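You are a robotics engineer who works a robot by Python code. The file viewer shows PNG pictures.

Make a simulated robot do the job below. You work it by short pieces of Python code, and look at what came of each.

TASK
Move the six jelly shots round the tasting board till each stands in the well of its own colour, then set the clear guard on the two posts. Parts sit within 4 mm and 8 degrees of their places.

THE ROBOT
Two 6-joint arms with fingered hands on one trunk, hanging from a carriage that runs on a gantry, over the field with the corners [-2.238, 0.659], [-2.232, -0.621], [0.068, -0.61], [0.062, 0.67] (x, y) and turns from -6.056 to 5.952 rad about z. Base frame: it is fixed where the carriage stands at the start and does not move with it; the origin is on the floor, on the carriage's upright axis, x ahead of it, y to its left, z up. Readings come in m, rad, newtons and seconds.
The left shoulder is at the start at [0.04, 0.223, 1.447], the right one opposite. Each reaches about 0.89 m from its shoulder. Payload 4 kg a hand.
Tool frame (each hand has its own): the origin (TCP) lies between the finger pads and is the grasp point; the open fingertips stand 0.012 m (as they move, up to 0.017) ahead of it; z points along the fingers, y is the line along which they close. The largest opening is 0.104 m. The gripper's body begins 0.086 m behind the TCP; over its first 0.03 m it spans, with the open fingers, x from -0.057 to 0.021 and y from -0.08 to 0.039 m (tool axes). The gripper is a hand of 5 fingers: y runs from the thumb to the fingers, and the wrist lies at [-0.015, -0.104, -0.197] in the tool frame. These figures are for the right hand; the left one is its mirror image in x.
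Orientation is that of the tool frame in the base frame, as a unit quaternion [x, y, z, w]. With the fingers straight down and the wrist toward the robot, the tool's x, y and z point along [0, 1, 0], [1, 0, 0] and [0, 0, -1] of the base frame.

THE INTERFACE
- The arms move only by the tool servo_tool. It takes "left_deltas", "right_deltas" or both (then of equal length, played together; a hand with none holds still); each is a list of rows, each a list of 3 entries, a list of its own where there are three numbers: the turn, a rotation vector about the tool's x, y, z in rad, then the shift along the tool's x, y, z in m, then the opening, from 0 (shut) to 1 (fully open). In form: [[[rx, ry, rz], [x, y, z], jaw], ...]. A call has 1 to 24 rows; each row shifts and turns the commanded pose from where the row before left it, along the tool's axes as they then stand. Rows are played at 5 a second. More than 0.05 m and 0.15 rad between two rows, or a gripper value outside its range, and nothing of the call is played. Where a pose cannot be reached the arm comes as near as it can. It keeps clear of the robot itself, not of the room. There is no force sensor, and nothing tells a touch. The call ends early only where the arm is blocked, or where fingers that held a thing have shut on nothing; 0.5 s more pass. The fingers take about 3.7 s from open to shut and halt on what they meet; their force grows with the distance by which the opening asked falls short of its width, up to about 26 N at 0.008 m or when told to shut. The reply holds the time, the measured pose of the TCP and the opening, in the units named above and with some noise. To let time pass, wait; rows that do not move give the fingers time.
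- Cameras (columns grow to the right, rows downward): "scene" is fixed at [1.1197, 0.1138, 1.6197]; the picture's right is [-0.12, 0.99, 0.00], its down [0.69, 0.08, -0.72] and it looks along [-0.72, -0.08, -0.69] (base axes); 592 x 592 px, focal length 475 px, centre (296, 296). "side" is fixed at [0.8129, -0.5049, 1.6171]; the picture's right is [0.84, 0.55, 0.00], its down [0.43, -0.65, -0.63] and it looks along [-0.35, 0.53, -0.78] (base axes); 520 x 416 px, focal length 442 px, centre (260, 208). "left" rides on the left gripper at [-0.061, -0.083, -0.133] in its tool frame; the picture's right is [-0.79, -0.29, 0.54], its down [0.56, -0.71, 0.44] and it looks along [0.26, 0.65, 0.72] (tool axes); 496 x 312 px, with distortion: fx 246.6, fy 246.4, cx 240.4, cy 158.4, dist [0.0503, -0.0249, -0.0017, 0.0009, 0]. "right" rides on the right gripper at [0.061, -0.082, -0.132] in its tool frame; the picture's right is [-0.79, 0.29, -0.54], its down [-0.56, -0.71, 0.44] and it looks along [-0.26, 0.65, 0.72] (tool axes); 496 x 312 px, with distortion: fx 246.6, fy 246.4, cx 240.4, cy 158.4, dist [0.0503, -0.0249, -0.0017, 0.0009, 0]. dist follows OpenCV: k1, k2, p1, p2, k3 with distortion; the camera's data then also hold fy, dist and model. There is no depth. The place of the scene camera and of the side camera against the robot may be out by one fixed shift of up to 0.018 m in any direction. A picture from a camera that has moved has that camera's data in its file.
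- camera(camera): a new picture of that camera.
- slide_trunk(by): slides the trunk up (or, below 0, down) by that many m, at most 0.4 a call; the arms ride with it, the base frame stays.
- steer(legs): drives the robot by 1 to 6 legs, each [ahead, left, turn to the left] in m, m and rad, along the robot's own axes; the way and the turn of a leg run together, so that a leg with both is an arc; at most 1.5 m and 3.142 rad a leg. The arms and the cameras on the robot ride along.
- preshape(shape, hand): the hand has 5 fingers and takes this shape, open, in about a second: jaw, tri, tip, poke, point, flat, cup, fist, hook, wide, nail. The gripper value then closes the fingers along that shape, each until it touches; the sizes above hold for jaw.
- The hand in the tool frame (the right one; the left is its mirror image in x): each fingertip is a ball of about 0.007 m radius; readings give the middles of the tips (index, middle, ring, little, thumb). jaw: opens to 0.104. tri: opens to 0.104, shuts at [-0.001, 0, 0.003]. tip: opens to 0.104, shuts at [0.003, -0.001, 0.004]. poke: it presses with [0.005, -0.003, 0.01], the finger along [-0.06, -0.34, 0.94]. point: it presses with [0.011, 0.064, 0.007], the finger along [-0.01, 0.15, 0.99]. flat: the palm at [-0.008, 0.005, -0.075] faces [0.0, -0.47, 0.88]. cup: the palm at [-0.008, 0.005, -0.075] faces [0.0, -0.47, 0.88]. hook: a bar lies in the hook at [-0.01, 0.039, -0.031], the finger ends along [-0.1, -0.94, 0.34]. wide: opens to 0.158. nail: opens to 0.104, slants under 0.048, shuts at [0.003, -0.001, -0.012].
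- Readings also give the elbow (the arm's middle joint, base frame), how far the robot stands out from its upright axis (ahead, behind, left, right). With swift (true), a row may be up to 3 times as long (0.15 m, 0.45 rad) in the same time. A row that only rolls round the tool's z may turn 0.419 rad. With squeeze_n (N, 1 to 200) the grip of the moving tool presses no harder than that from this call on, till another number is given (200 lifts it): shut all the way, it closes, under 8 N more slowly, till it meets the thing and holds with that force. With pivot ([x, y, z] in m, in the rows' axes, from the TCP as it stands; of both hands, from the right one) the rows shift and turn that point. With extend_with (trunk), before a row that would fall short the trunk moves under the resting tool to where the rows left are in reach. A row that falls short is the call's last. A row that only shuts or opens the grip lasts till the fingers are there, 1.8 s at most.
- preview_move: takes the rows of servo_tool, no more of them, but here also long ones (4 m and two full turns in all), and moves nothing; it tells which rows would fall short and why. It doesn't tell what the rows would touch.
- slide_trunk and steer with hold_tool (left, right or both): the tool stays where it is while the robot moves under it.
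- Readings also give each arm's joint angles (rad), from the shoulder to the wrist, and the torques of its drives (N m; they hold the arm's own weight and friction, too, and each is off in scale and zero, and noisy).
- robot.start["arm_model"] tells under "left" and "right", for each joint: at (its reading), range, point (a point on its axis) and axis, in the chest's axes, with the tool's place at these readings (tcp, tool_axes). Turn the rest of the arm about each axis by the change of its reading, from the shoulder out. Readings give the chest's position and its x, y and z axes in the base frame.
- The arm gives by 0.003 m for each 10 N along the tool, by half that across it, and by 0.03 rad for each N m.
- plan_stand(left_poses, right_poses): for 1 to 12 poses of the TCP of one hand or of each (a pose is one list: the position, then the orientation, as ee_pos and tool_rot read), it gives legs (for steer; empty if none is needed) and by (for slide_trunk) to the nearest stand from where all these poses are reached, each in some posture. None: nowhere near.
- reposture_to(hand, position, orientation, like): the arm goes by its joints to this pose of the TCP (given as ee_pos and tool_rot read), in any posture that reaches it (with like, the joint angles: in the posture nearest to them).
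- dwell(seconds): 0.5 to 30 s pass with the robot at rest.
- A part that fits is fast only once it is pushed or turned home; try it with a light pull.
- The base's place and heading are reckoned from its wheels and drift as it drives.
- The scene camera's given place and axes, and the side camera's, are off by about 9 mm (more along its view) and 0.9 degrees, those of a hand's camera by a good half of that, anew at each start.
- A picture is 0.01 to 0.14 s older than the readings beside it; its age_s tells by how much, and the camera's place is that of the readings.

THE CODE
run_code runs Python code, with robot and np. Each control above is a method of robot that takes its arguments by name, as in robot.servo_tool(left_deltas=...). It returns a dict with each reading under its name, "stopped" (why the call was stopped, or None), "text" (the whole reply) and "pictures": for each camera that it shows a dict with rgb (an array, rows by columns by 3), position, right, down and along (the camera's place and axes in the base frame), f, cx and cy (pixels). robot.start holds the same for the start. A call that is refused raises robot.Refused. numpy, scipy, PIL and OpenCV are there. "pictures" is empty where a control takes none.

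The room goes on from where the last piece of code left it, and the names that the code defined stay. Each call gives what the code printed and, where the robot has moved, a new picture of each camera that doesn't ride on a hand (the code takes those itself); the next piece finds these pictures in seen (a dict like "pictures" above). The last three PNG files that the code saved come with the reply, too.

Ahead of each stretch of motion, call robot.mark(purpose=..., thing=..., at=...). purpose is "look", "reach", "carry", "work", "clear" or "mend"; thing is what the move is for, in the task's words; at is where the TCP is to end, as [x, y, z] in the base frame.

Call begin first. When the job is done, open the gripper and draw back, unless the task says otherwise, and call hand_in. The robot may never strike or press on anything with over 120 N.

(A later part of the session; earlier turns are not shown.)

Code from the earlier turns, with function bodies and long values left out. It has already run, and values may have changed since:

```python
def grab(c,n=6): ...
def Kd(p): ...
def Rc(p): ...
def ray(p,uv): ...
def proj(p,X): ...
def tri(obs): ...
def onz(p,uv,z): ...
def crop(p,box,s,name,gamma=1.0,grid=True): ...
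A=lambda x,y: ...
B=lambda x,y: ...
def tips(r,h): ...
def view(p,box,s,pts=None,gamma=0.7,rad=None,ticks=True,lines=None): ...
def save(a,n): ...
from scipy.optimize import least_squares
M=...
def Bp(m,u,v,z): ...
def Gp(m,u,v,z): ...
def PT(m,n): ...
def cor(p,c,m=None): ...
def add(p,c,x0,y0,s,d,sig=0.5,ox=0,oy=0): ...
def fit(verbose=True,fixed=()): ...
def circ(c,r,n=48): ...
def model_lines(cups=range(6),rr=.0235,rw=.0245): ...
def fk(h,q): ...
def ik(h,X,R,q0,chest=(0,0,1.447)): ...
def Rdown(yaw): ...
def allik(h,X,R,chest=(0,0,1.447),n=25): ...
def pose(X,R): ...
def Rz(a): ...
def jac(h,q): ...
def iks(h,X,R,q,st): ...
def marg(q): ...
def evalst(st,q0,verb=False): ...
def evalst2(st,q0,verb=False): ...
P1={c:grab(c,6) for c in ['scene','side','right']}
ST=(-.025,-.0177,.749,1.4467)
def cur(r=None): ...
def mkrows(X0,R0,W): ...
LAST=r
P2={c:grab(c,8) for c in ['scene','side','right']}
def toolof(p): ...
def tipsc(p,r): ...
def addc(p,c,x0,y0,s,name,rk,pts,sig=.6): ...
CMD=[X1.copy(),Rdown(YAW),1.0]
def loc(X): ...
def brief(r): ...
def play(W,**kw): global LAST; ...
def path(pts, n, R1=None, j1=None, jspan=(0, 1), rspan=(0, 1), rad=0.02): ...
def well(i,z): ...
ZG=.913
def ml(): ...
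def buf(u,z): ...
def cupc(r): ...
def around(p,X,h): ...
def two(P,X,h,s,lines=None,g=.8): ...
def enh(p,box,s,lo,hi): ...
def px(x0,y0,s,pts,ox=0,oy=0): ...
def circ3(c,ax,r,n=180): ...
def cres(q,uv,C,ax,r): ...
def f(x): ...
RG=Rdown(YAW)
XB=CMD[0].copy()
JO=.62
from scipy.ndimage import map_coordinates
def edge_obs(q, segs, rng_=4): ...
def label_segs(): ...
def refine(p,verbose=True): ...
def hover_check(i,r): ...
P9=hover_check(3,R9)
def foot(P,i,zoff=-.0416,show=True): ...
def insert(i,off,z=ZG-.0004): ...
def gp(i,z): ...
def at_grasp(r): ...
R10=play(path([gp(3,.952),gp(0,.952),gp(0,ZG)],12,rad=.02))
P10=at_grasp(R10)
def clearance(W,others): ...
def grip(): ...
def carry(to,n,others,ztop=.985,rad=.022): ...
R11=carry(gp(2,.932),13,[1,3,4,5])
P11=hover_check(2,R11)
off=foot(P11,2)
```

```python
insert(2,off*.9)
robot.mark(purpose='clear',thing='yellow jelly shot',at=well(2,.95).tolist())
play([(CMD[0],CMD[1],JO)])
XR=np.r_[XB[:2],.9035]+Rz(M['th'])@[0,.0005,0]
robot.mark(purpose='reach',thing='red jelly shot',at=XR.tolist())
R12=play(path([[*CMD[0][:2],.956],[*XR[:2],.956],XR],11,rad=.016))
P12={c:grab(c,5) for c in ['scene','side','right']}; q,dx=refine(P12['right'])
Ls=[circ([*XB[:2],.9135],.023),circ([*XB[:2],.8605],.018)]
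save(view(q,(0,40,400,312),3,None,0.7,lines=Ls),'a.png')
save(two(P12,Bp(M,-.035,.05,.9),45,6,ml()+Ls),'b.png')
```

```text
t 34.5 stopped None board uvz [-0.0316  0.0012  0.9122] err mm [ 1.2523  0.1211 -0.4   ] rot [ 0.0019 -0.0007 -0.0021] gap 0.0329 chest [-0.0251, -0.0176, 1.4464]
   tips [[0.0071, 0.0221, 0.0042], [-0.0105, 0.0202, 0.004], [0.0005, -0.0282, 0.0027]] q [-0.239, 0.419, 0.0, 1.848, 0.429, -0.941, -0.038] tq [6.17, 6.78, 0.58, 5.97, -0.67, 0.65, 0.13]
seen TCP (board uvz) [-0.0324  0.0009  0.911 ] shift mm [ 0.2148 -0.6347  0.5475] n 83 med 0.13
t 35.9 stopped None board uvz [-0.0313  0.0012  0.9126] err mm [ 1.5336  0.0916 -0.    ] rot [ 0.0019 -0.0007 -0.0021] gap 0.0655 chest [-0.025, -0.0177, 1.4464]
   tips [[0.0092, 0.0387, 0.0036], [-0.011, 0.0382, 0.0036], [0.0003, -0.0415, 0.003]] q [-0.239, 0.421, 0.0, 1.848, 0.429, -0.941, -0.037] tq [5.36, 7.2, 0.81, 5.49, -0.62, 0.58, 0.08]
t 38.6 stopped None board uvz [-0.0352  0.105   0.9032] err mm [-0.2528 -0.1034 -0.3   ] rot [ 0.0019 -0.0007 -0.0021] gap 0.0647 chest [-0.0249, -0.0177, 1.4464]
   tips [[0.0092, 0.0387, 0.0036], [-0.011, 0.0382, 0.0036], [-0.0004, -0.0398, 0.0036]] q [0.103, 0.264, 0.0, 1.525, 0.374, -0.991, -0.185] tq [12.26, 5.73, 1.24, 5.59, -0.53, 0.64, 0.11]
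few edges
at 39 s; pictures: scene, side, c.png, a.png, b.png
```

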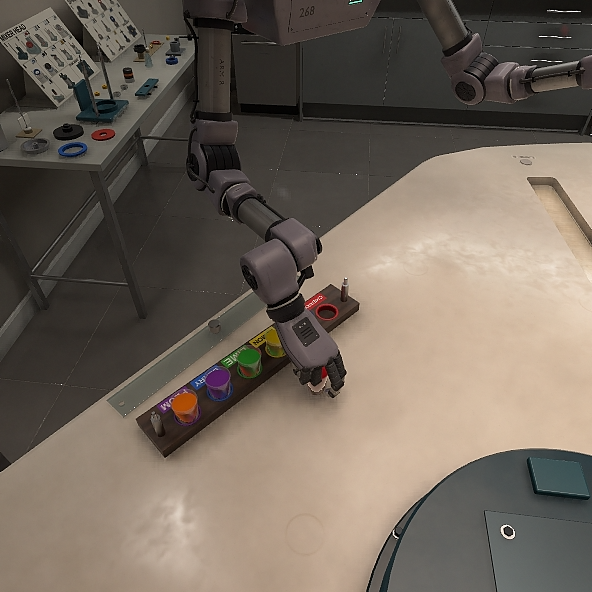

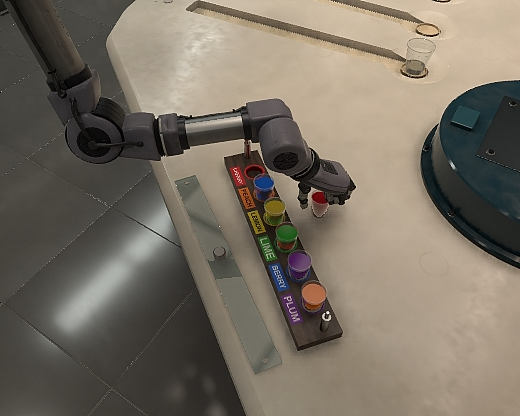

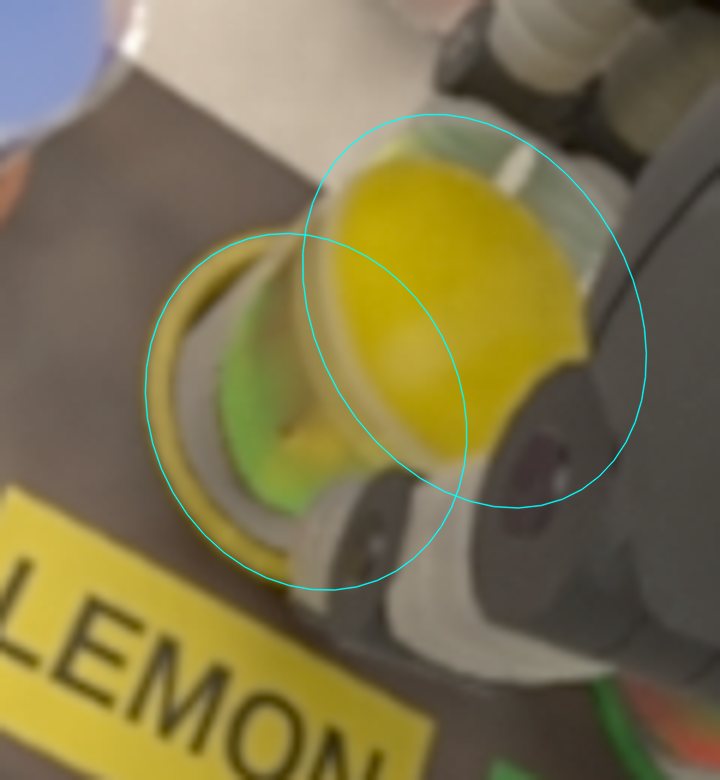

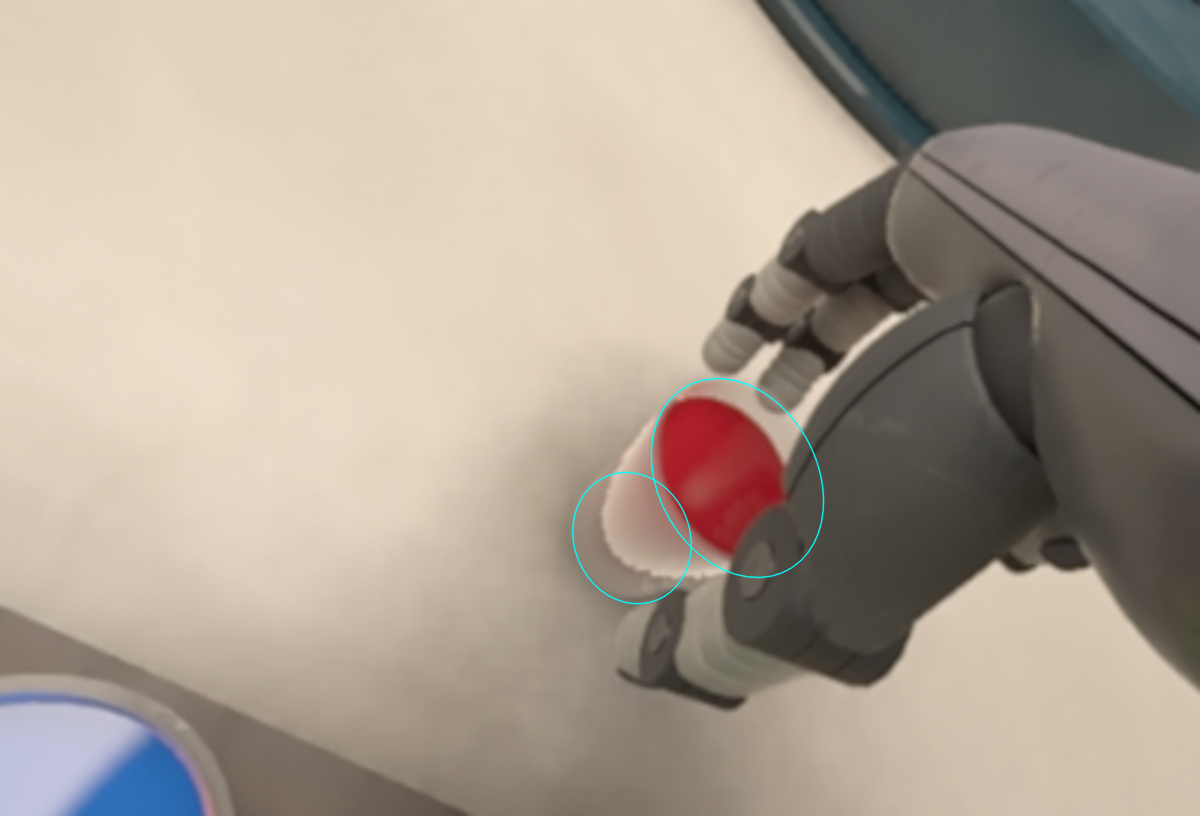

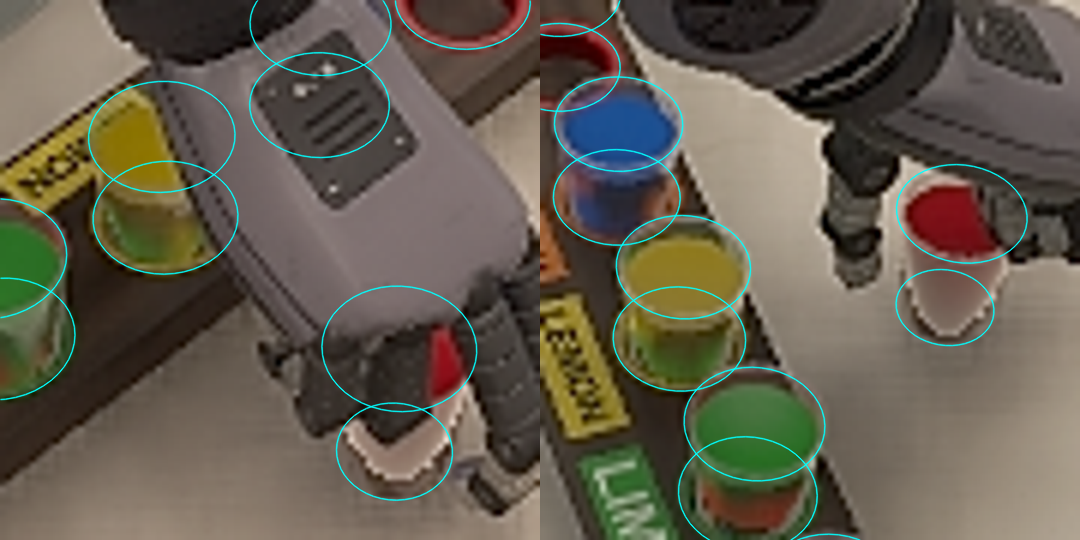

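```python
grip()
robot.mark(purpose='carry',thing='red jelly shot',at=gp(0,ZG).tolist())
R13=carry(gp(0,.932),14,[1,2,3,4,5],ztop=.984,rad=.026)
P13=hover_check(0,R13); off=foot(P13,0)
```

```text
t 40.7 stopped None board uvz [-0.0353  0.105   0.9031] err mm [-0.3934 -0.0887 -0.4   ] rot [ 0.0019 -0.0007 -0.0021] gap 0.0328 chest [-0.025, -0.0177, 1.4464]
   tips [[0.0074, 0.0234, 0.004], [-0.0101, 0.0208, 0.0036], [0.0002, -0.0281, 0.0029]] q [0.103, 0.262, 0.0, 1.525, 0.372, -0.991, -0.185] tq [12.6, 5.27, 0.83, 5.92, -0.61, 0.64, 0.06]
(array([ 0.0023, -0.0021]), np.float64(0.026047470982112575))
clearance 0.01604434053629407
t 44.0 stopped None board uvz [-0.1753  0.0009  0.9319] err mm [-0.6339  0.0698 -0.1   ] rot [ 0.0019 -0.0007 -0.0021] gap 0.0327 chest [-0.025, -0.0177, 1.4464]
   tips [[0.0074, 0.0234, 0.004], [-0.0101, 0.0208, 0.0036], [0.0002, -0.0281, 0.0029]] q [-0.257, -0.099, 0.0, 2.019, 0.024, -1.127, -0.202] tq [5.38, 0.3, 1.05, 5.85, -0.52, 0.64, 0.07]
seen TCP (board uvz) [-0.1746  0.0008  0.9303] shift mm [0.9816 0.3256 0.9727] n 45 med 0.15
(array([ 0.0023, -0.0021]), np.float64(0.026047470982112575))
   right 25 [-2.1951 -0.5904]
   scene 9 [-0.4196  0.534 ]
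   side 10 [-0.3552 -0.6584]
foot off well (u,v) mm [-2.1059 -0.6471] med 0.12
at 44 s; pictures: scene, side, a.png, b.png
```

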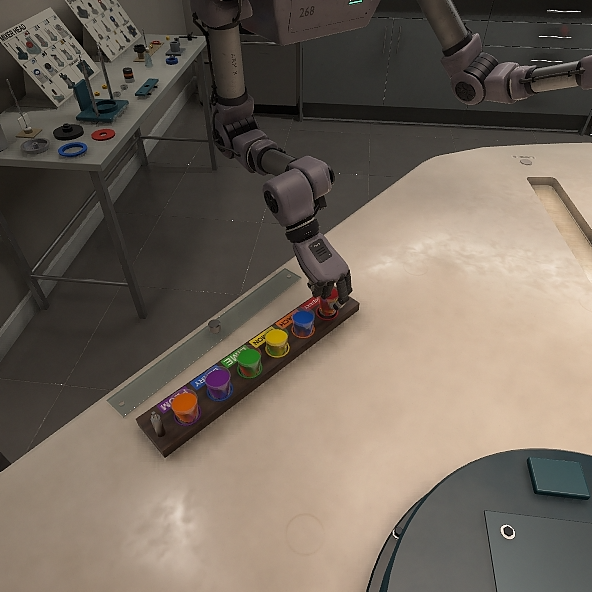

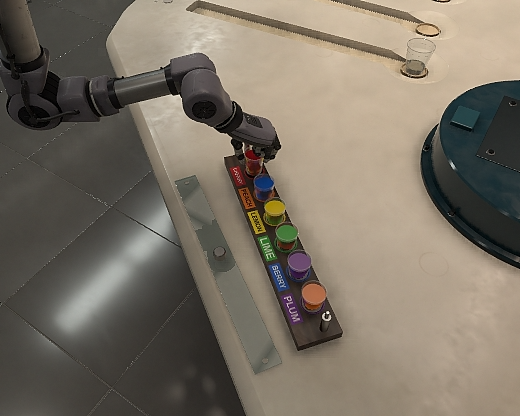

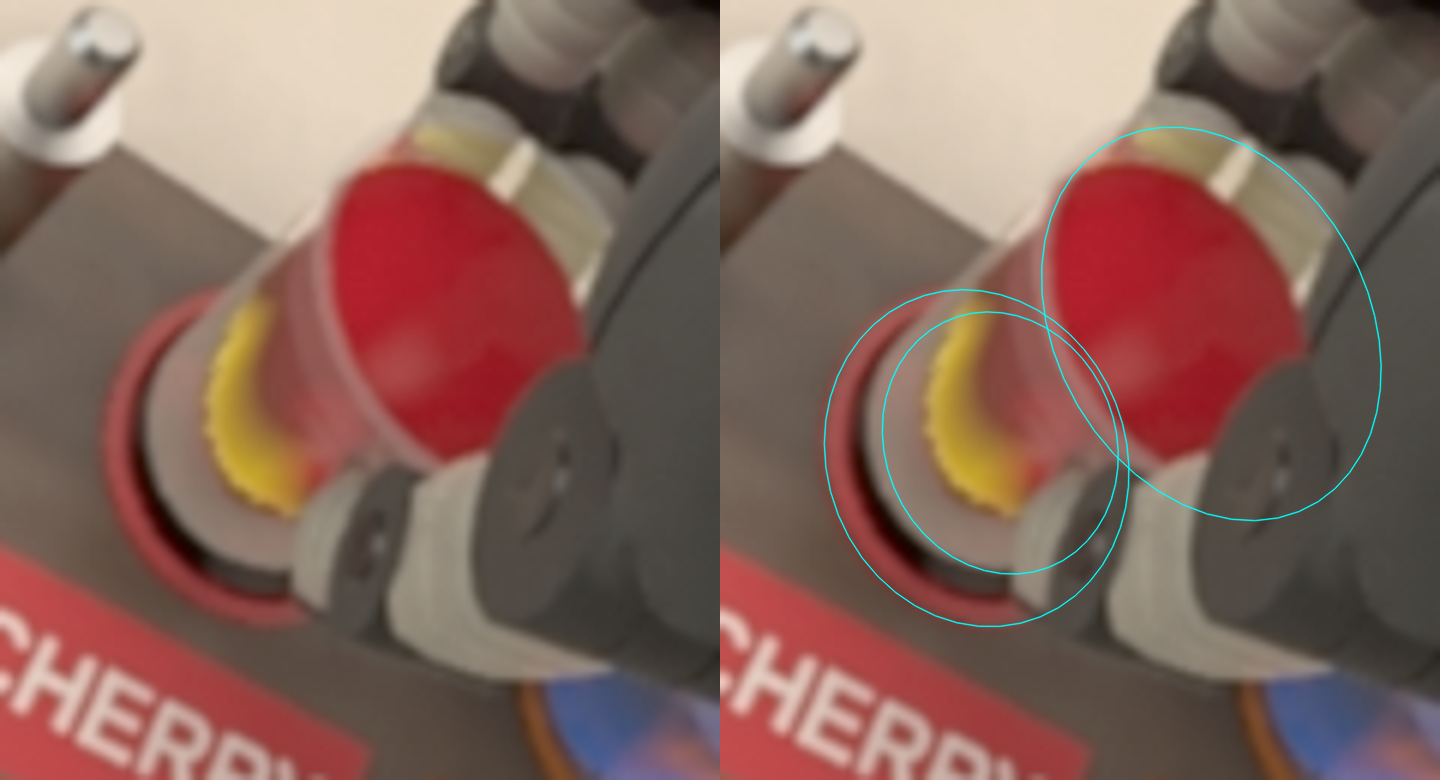

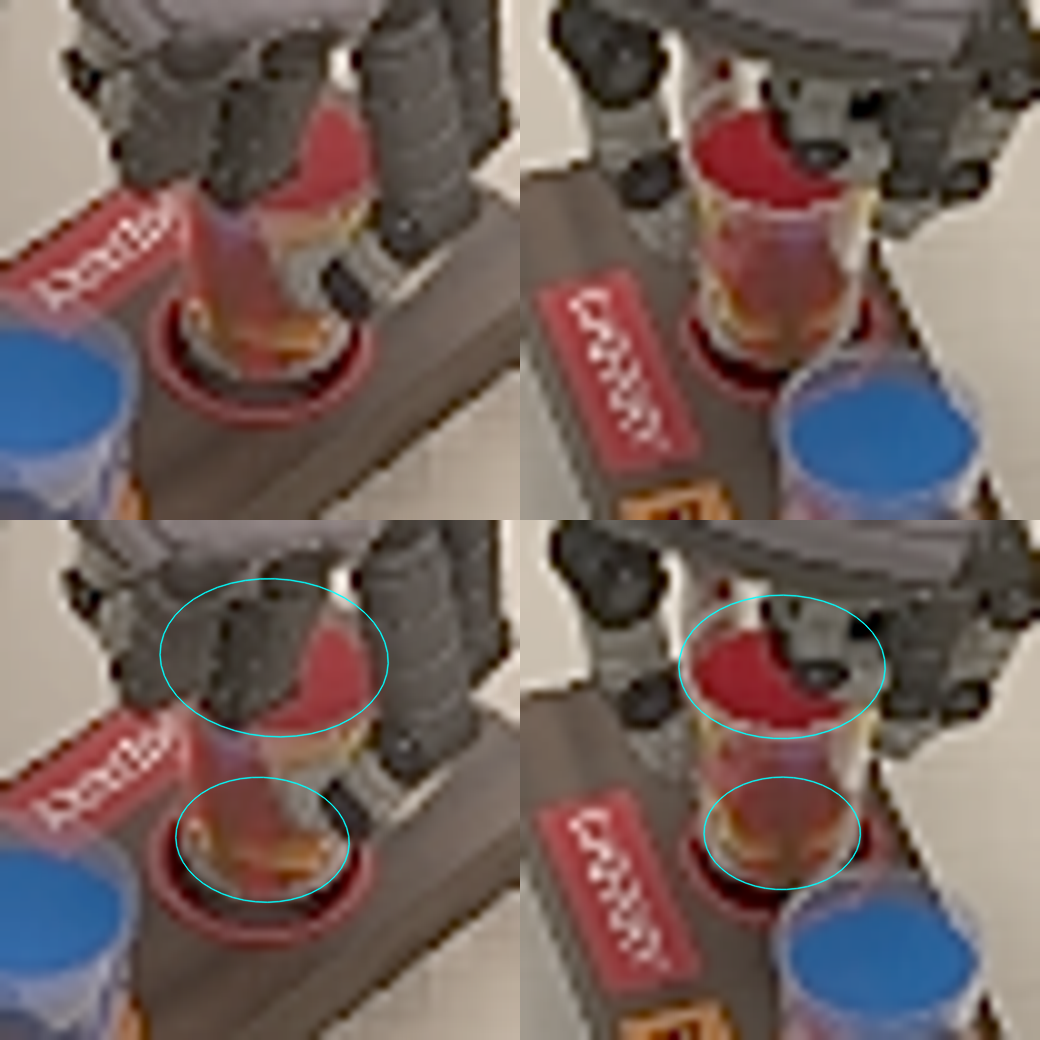

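```python
off=foot(P13,0,-.0427); assert np.linalg.norm(off)<.0025
insert(0,off*.8,ZG+.0012)
robot.mark(purpose='clear',thing='red jelly shot',at=well(0,.95).tolist())
play([(CMD[0],CMD[1],JO)])
robot.mark(purpose='reach',thing='blue jelly shot',at=gp(1,ZG).tolist())
du=lambda u,v=0,z=0: Rz(M['th'])@np.array([u,v,z])
R14=play(path([[*CMD[0][:2],.95],gp(1,.95),gp(1,ZG)+du(-.0008)],9,rad=.017))
P14=at_grasp(R14)
save(two(P14,well(0,.9),35,8,ml()),'b.png')
```

```text
right 25 [-1.9409 -0.1175]
   scene 9 [-1.2106 -0.354 ]
   side 12 [-0.6694  0.0283]
foot off well (u,v) mm [-1.8677 -0.1625] med 0.11
t 45.0 stopped None board uvz [-0.1731  0.0016  0.9144] err mm [0.0072 0.6404 0.2   ] rot [ 0.0019 -0.0007 -0.0021] gap 0.0327 chest [-0.025, -0.0177, 1.4464]
   tips [[0.0074, 0.0234, 0.004], [-0.0101, 0.0208, 0.0036], [0.0002, -0.0281, 0.0029]] q [-0.257, -0.086, 0.0, 1.963, 0.037, -1.07, -0.197] tq [3.78, 1.55, 0.64, 6.48, -0.55, 0.71, 0.07]
seen TCP (board uvz) [-0.1728  0.0019  0.9139] shift mm [0.9438 0.5614 0.2789] n 45 med 0.13
t 46.6 stopped None board uvz [-0.1731  0.0016  0.9143] err mm [0.0072 0.6404 0.1   ] rot [ 0.0019 -0.0007 -0.0021] gap 0.0655 chest [-0.025, -0.0177, 1.4464]
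   tips [[0.009, 0.0396, 0.0039], [-0.0101, 0.0405, 0.0035], [-0.0003, -0.0415, 0.0029]] q [-0.257, -0.086, 0.0, 1.963, 0.037, -1.07, -0.199] tq [4.42, 1.07, 0.64, 5.42, -0.57, 0.61, 0.06]
t 48.9 stopped None board uvz [-0.1064  0.0015  0.9138] err mm [-0.8081  0.6752  0.8   ] rot [ 0.0019 -0.0007 -0.0021] gap 0.0656 chest [-0.025, -0.0177, 1.4464]
   tips [[0.009, 0.0396, 0.0039], [-0.0101, 0.0405, 0.0035], [-0.0003, -0.0415, 0.0029]] q [-0.248, 0.169, 0.0, 1.934, 0.223, -1.038, -0.094] tq [5.12, 3.39, 0.94, 5.32, -0.66, 0.73, 0.01]
seen TCP (board uvz) [-0.1059  0.0015  0.9135] shift mm [0.6762 1.0893 1.7314] n 70 med 0.13
at 49 s; pictures: scene, side, c.png, a.png, b.png
```

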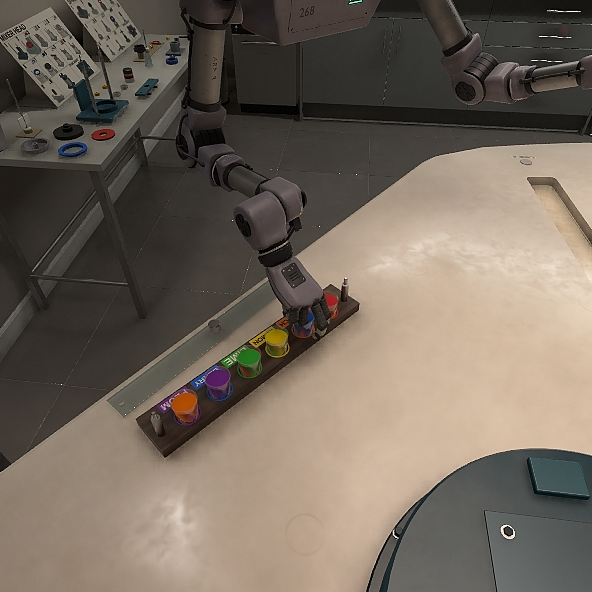

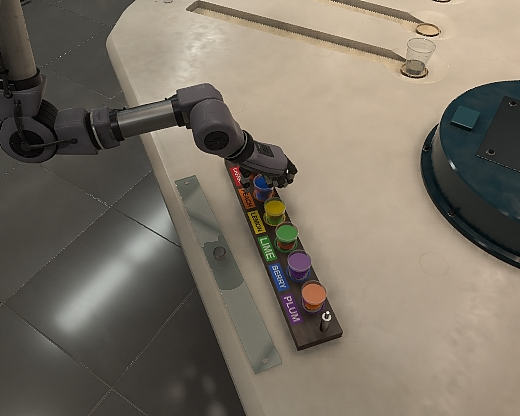

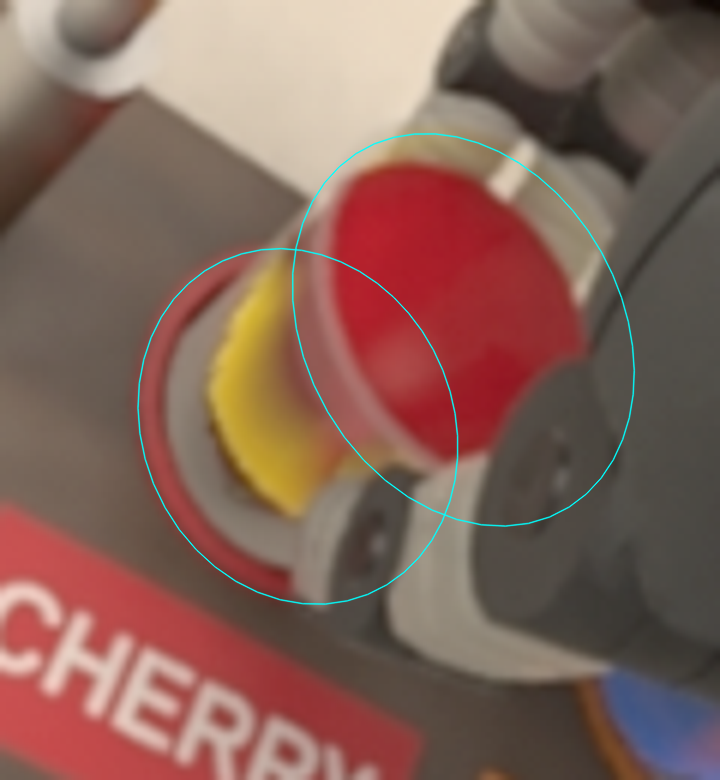

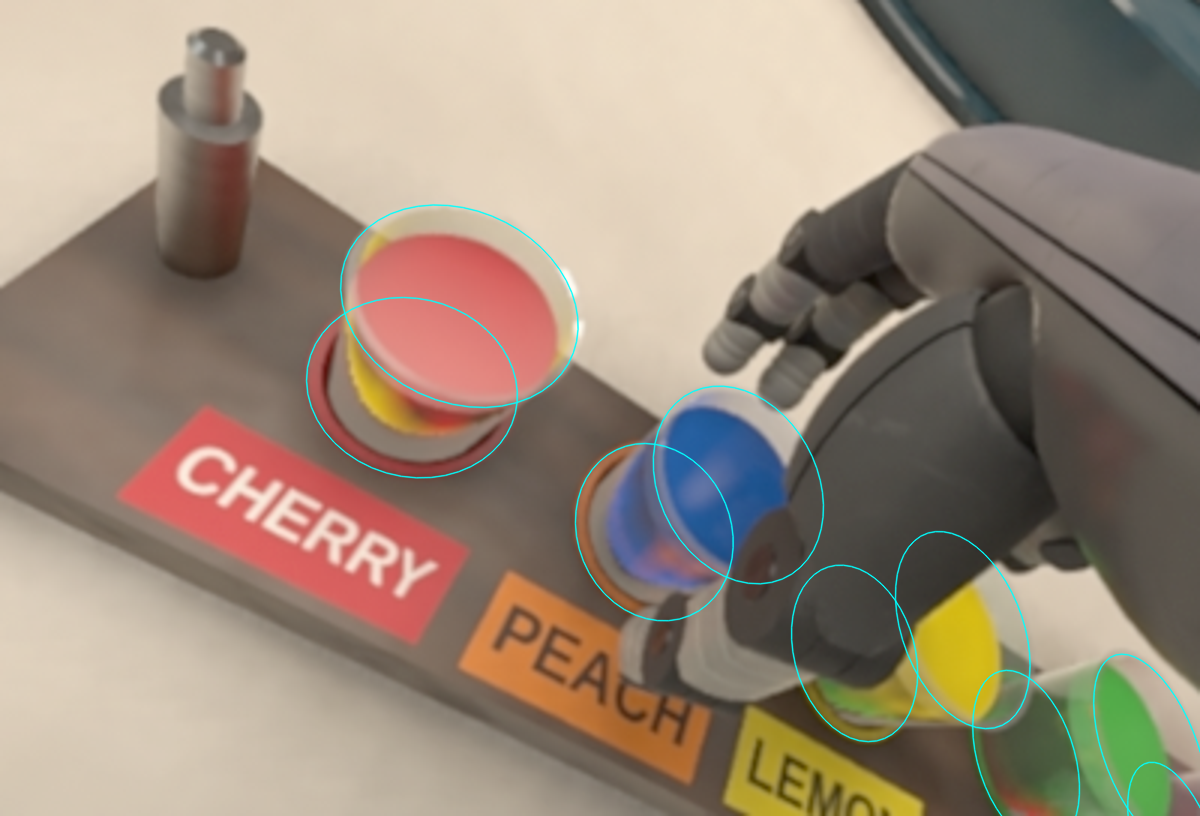

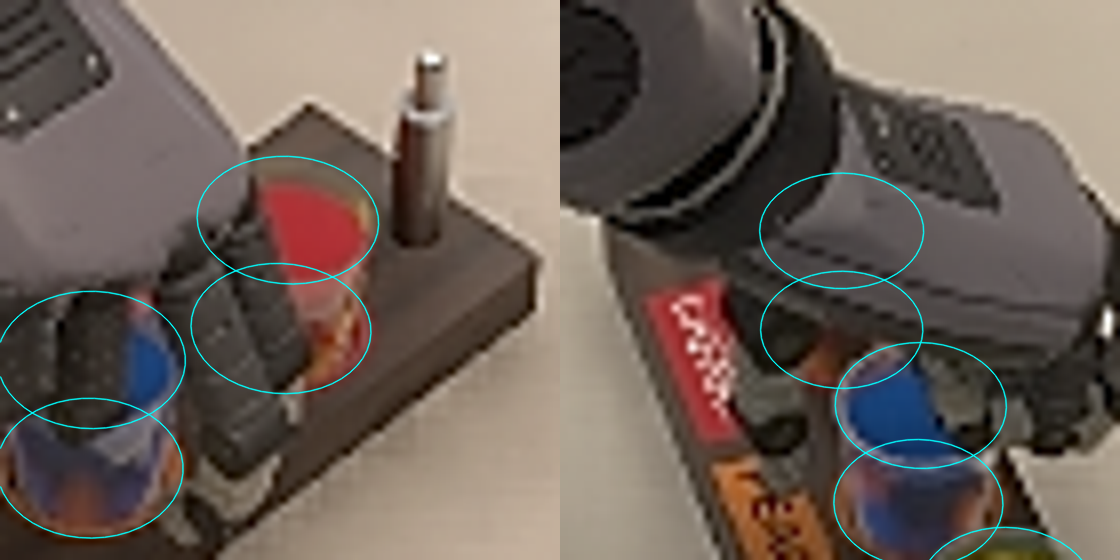

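```python
def grid_view(P,cam,box,s,x,g=.55):
    X,R=toolof(P['right']); L=[[X+R@[x,y,z] for y in (-.03,.05)] for z in (-.02,-.03,-.04,-.05)]+[[X+R@[x,y,z] for z in (-.02,-.05)] for y in (0,.02)]
    return view(cor(P[cam],cam),box,s,None,g,lines=L)
print(LAST['right_fingertips'])
save(np.hstack([view(P1['side'],(330,50,395,100),10,None,.55),grid_view(P1,'side',(330,50,395,100),10,-.045)]),'a.png')
save(np.hstack([view(P1['scene'],(280,200,345,260),10,None,.5),view(P2['scene'],(200,280,265,340),10,None,.5)]),'b.png')
```

```text
[[0.009, 0.0396, 0.0039], [-0.0101, 0.0405, 0.0035], [-0.0256, -0.0074, -0.0566], [-0.0423, -0.0101, -0.062], [-0.0003, -0.0415, 0.0029]]
at 49 s; pictures: a.png, b.png
```

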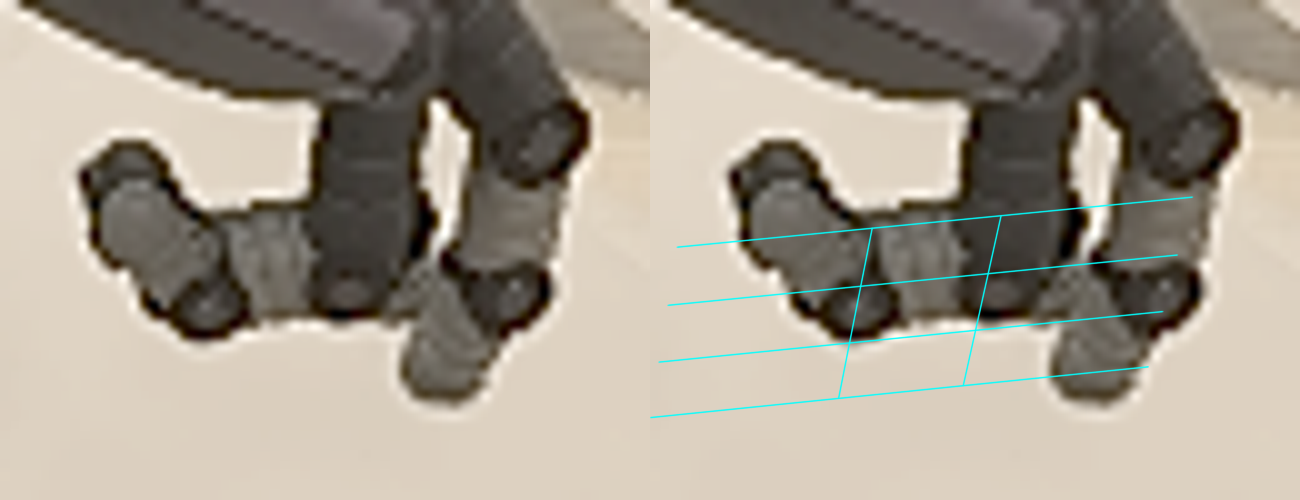

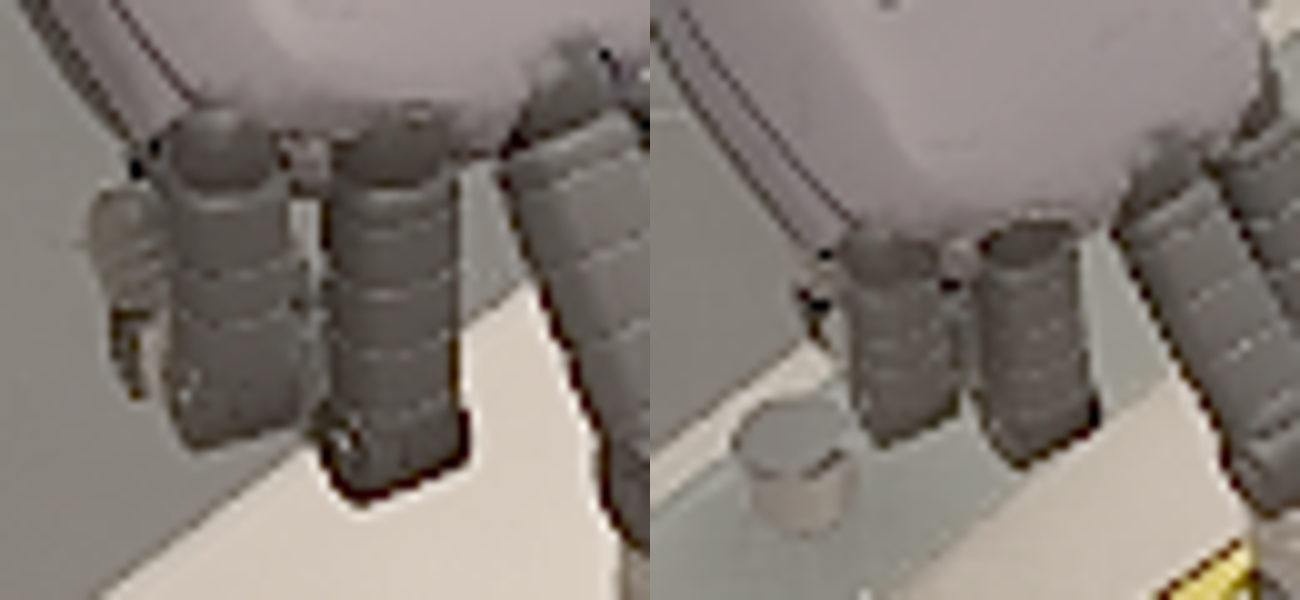

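```python
grip()
XB2=buf(.08,.9036)
print(iks('right',XB2,RG,LAST['right_joint angles'],ST))
robot.mark(purpose='carry',thing='blue jelly shot',at=XB2.tolist())
W=path([[*CMD[0][:2],.986],[*XB2[:2],.984],XB2+[0,0,.003]],15,rad=.024); cl=clearance(W,[0,2,3,4,5]); print(cl); assert cl>.009
play(W+[(XB2,RG,0.)])
robot.mark(purpose='clear',thing='blue jelly shot',at=(XB2+[0,0,.05]).tolist())
play([(CMD[0],CMD[1],JO)])
ZG5=.916
robot.mark(purpose='reach',thing='orange jelly shot',at=gp(5,ZG5).tolist())
R15=play(path([[*CMD[0][:2],.958],gp(5,.958),gp(5,ZG5)+du(-.0008)],12,rad=.017))
P15=at_grasp(R15)
Ls=[circ([*XB2[:2],.9125],.023),circ([*XB2[:2],.8605],.018)]
save(two(P15,Bp(M,.15,.04,.91),55,6,Ls,.6),'b.png')
```

```text
t 51.0 stopped None board uvz [-0.1065  0.0016  0.9139] err mm [-0.871   0.7528  0.9   ] rot [ 0.0019 -0.0007 -0.0021] gap 0.0341 chest [-0.025, -0.0177, 1.4464]
   tips [[0.007, 0.0212, 0.0039], [-0.0103, 0.0227, 0.0043], [-0.001, -0.0283, 0.003]] q [-0.248, 0.169, 0.0, 1.934, 0.222, -1.038, -0.094] tq [5.25, 4.0, 0.58, 5.96, -0.59, 0.56, 0.05]
(array([-0.0038, -0.0025]), np.float64(0.02599113941827435))
(array([ 0.2203,  0.4833,  0.    ,  1.2686,  0.6837, -0.9066, -0.3578]), np.float64(2.625698591574917e-11))
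0.014987689797897774
t 55.0 stopped None board uvz [0.0803 0.1049 0.9039] err mm [ 0.2541 -0.148   0.3   ] rot [ 0.      0.     -0.0021] gap 0.033 chest [-0.0249, -0.0176, 1.4465]
   tips [[0.007, 0.0212, 0.0039], [-0.0095, 0.0218, 0.0038], [0.0002, -0.0281, 0.0023]] q [0.218, 0.483, 0.0, 1.271, 0.686, -0.904, -0.36] tq [13.04, 9.31, 0.95, 4.21, -0.46, 0.37, -0.01]
t 56.6 stopped None board uvz [0.0801 0.1037 0.9019] err mm [ 0.1363 -1.2732 -1.7   ] rot [ 0.0019 -0.0007 -0.0021] gap 0.0654 chest [-0.025, -0.0177, 1.4464]
   tips [[0.0093, 0.0393, 0.0035], [-0.0095, 0.039, 0.0035], [0.0001, -0.0412, 0.0034]] q [0.216, 0.483, 0.0, 1.271, 0.684, -0.904, -0.36] tq [14.87, 8.85, 0.82, 4.95, -0.47, 0.57, 0.09]
t 59.5 stopped None board uvz [0.1726 0.0023 0.9145] err mm [-1.2436  1.5253 -1.5   ] rot [ 0.0019 -0.0007 -0.0021] gap 0.0654 chest [-0.025, -0.0177, 1.4464]
   tips [[0.0093, 0.0393, 0.0035], [-0.0095, 0.039, 0.0035], [-0.0009, -0.04, 0.0035]] q [-0.03, 0.81, 0.0, 1.33, 1.105, -0.773, -0.457] tq [8.47, 13.0, 0.43, 3.87, -0.46, 0.5, 0.07]
seen TCP (board uvz) [0.1723 0.0005 0.9134] shift mm [ 0.5205 -0.9482  0.1211] n 65 med 0.12
at 59 s; pictures: scene, side, a.png, b.png
```

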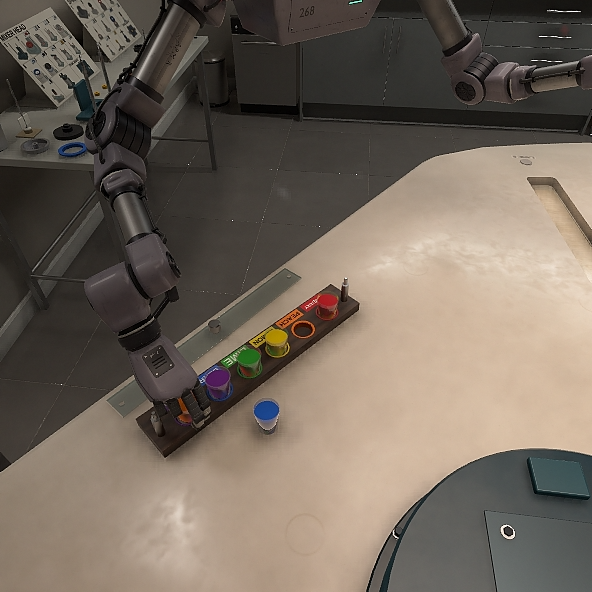

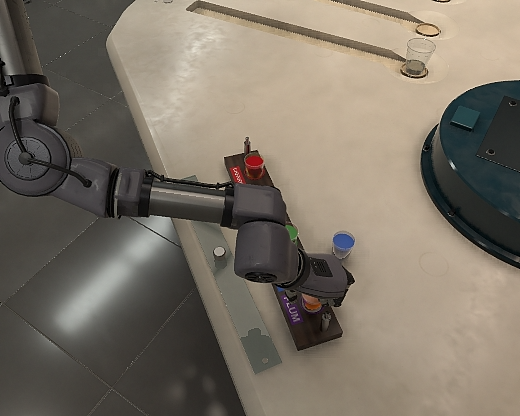

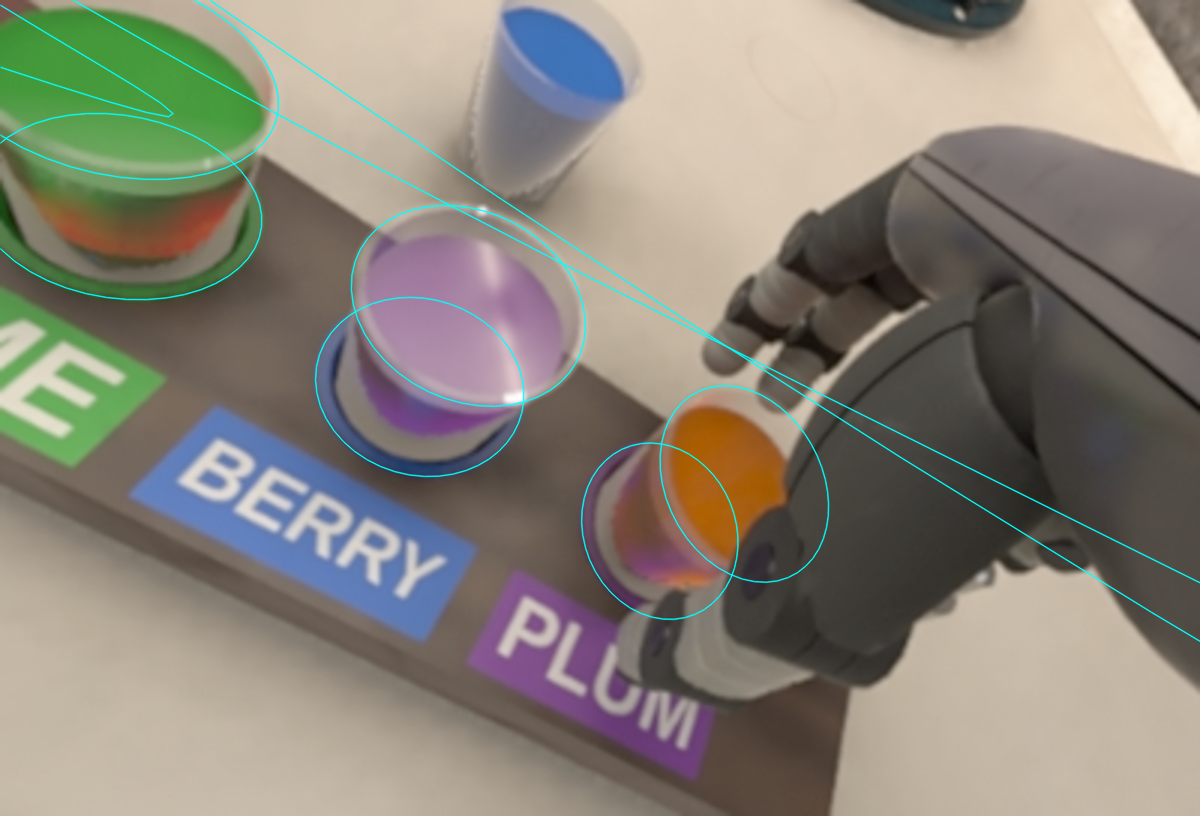

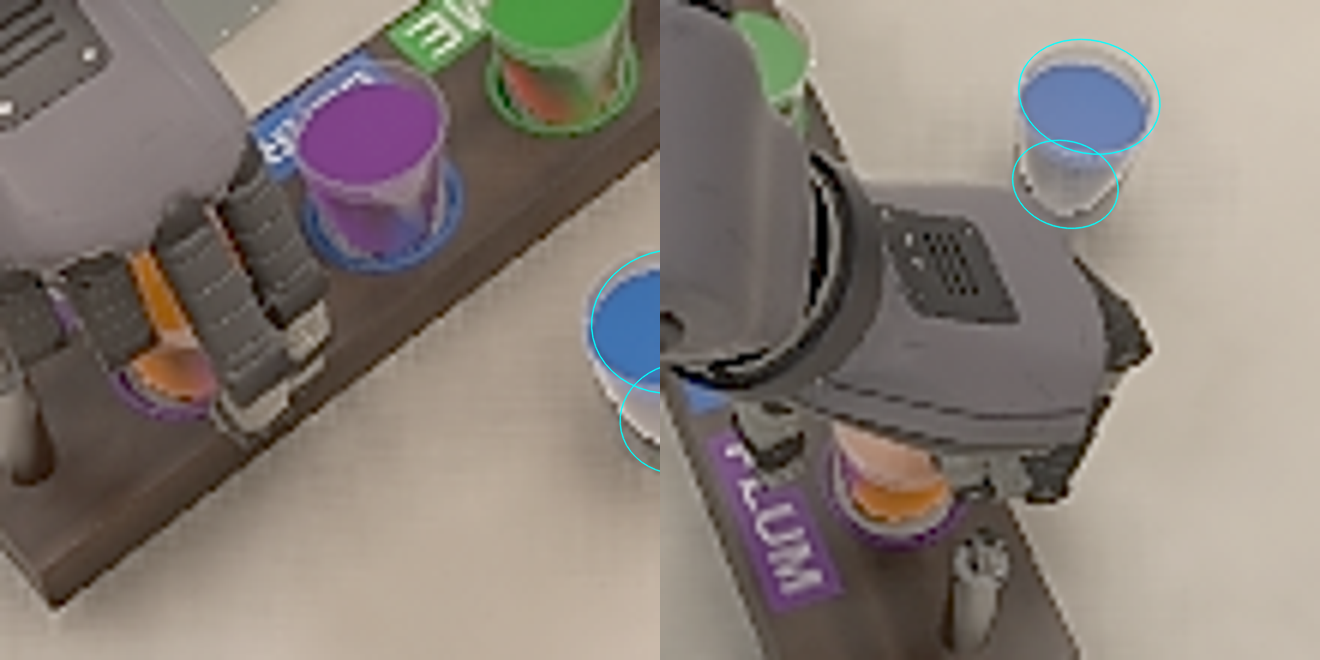

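```python
def grip(d=(0,0,0)):
    X=CMD[0]+du(*d); W=([(X,CMD[1],CMD[2]-.05)] if np.any(d) else [])+[(X,CMD[1],0.)]
    r=play(W,squeeze_n=8); assert .03<r['right_finger_gap']<.042
    p=grab('right',4); q,dx=refine(p); return toolof(p)[0][2]+dx[2]
zg=grip((.0015,0,0)); zoff=-.0416-(zg-.9116); print(zg,zoff)
robot.mark(purpose='carry',thing='orange jelly shot',at=gp(1,zg).tolist())
R16=carry(gp(1,.934),16,[0,2,3,4],ztop=.988)
P16=hover_check(1,R16); off=foot(P16,1,zoff)
```

```text
t 61.5 stopped None board uvz [0.1762 0.0016 0.914 ] err mm [ 0.8062  0.798  -2.    ] rot [ 0.0019 -0.0007 -0.0021] gap 0.0331 chest [-0.025, -0.0177, 1.4464]
   tips [[0.0084, 0.0235, 0.0036], [-0.0101, 0.0231, 0.0039], [-0.0008, -0.0279, 0.0034]] q [-0.026, 0.812, 0.0, 1.321, 1.11, -0.773, -0.466] tq [9.19, 12.61, 0.95, 3.51, -0.38, 0.51, 0.05]
seen TCP (board uvz) [0.1745 0.0003 0.9133] shift mm [-0.1675 -1.209  -0.0416] n 69 med 0.2
0.9133272114038073 -0.04332721140380738
clearance 0.015896969429848862
t 65.7 stopped None board uvz [-0.1032  0.0014  0.9337] err mm [ 1.5787  0.5547 -0.3   ] rot [ 0.0019 -0.0007 -0.0021] gap 0.035 chest [-0.025, -0.0177, 1.4464]
   tips [[0.0084, 0.0235, 0.0036], [-0.0106, 0.0227, 0.0035], [0.0014, -0.0277, 0.0025]] q [-0.248, 0.188, 0.0, 1.993, 0.229, -1.094, -0.072] tq [5.03, 4.59, 0.5, 6.32, -0.62, 0.59, 0.07]
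seen TCP (board uvz) [-0.1043  0.0019  0.9328] shift mm [ 1.3534 -0.4869  0.6232] n 75 med 0.11
(array([-0.0001, -0.0014]), np.float64(0.026320101462375168))
   right 25 [-0.3644  1.6786]
   scene 8 [0.1003 1.9263]
   side 15 [0.2663 1.677 ]
foot off well (u,v) mm [-0.2974  1.65  ] med 0.11
at 66 s; pictures: scene, side, a.png, b.png
```

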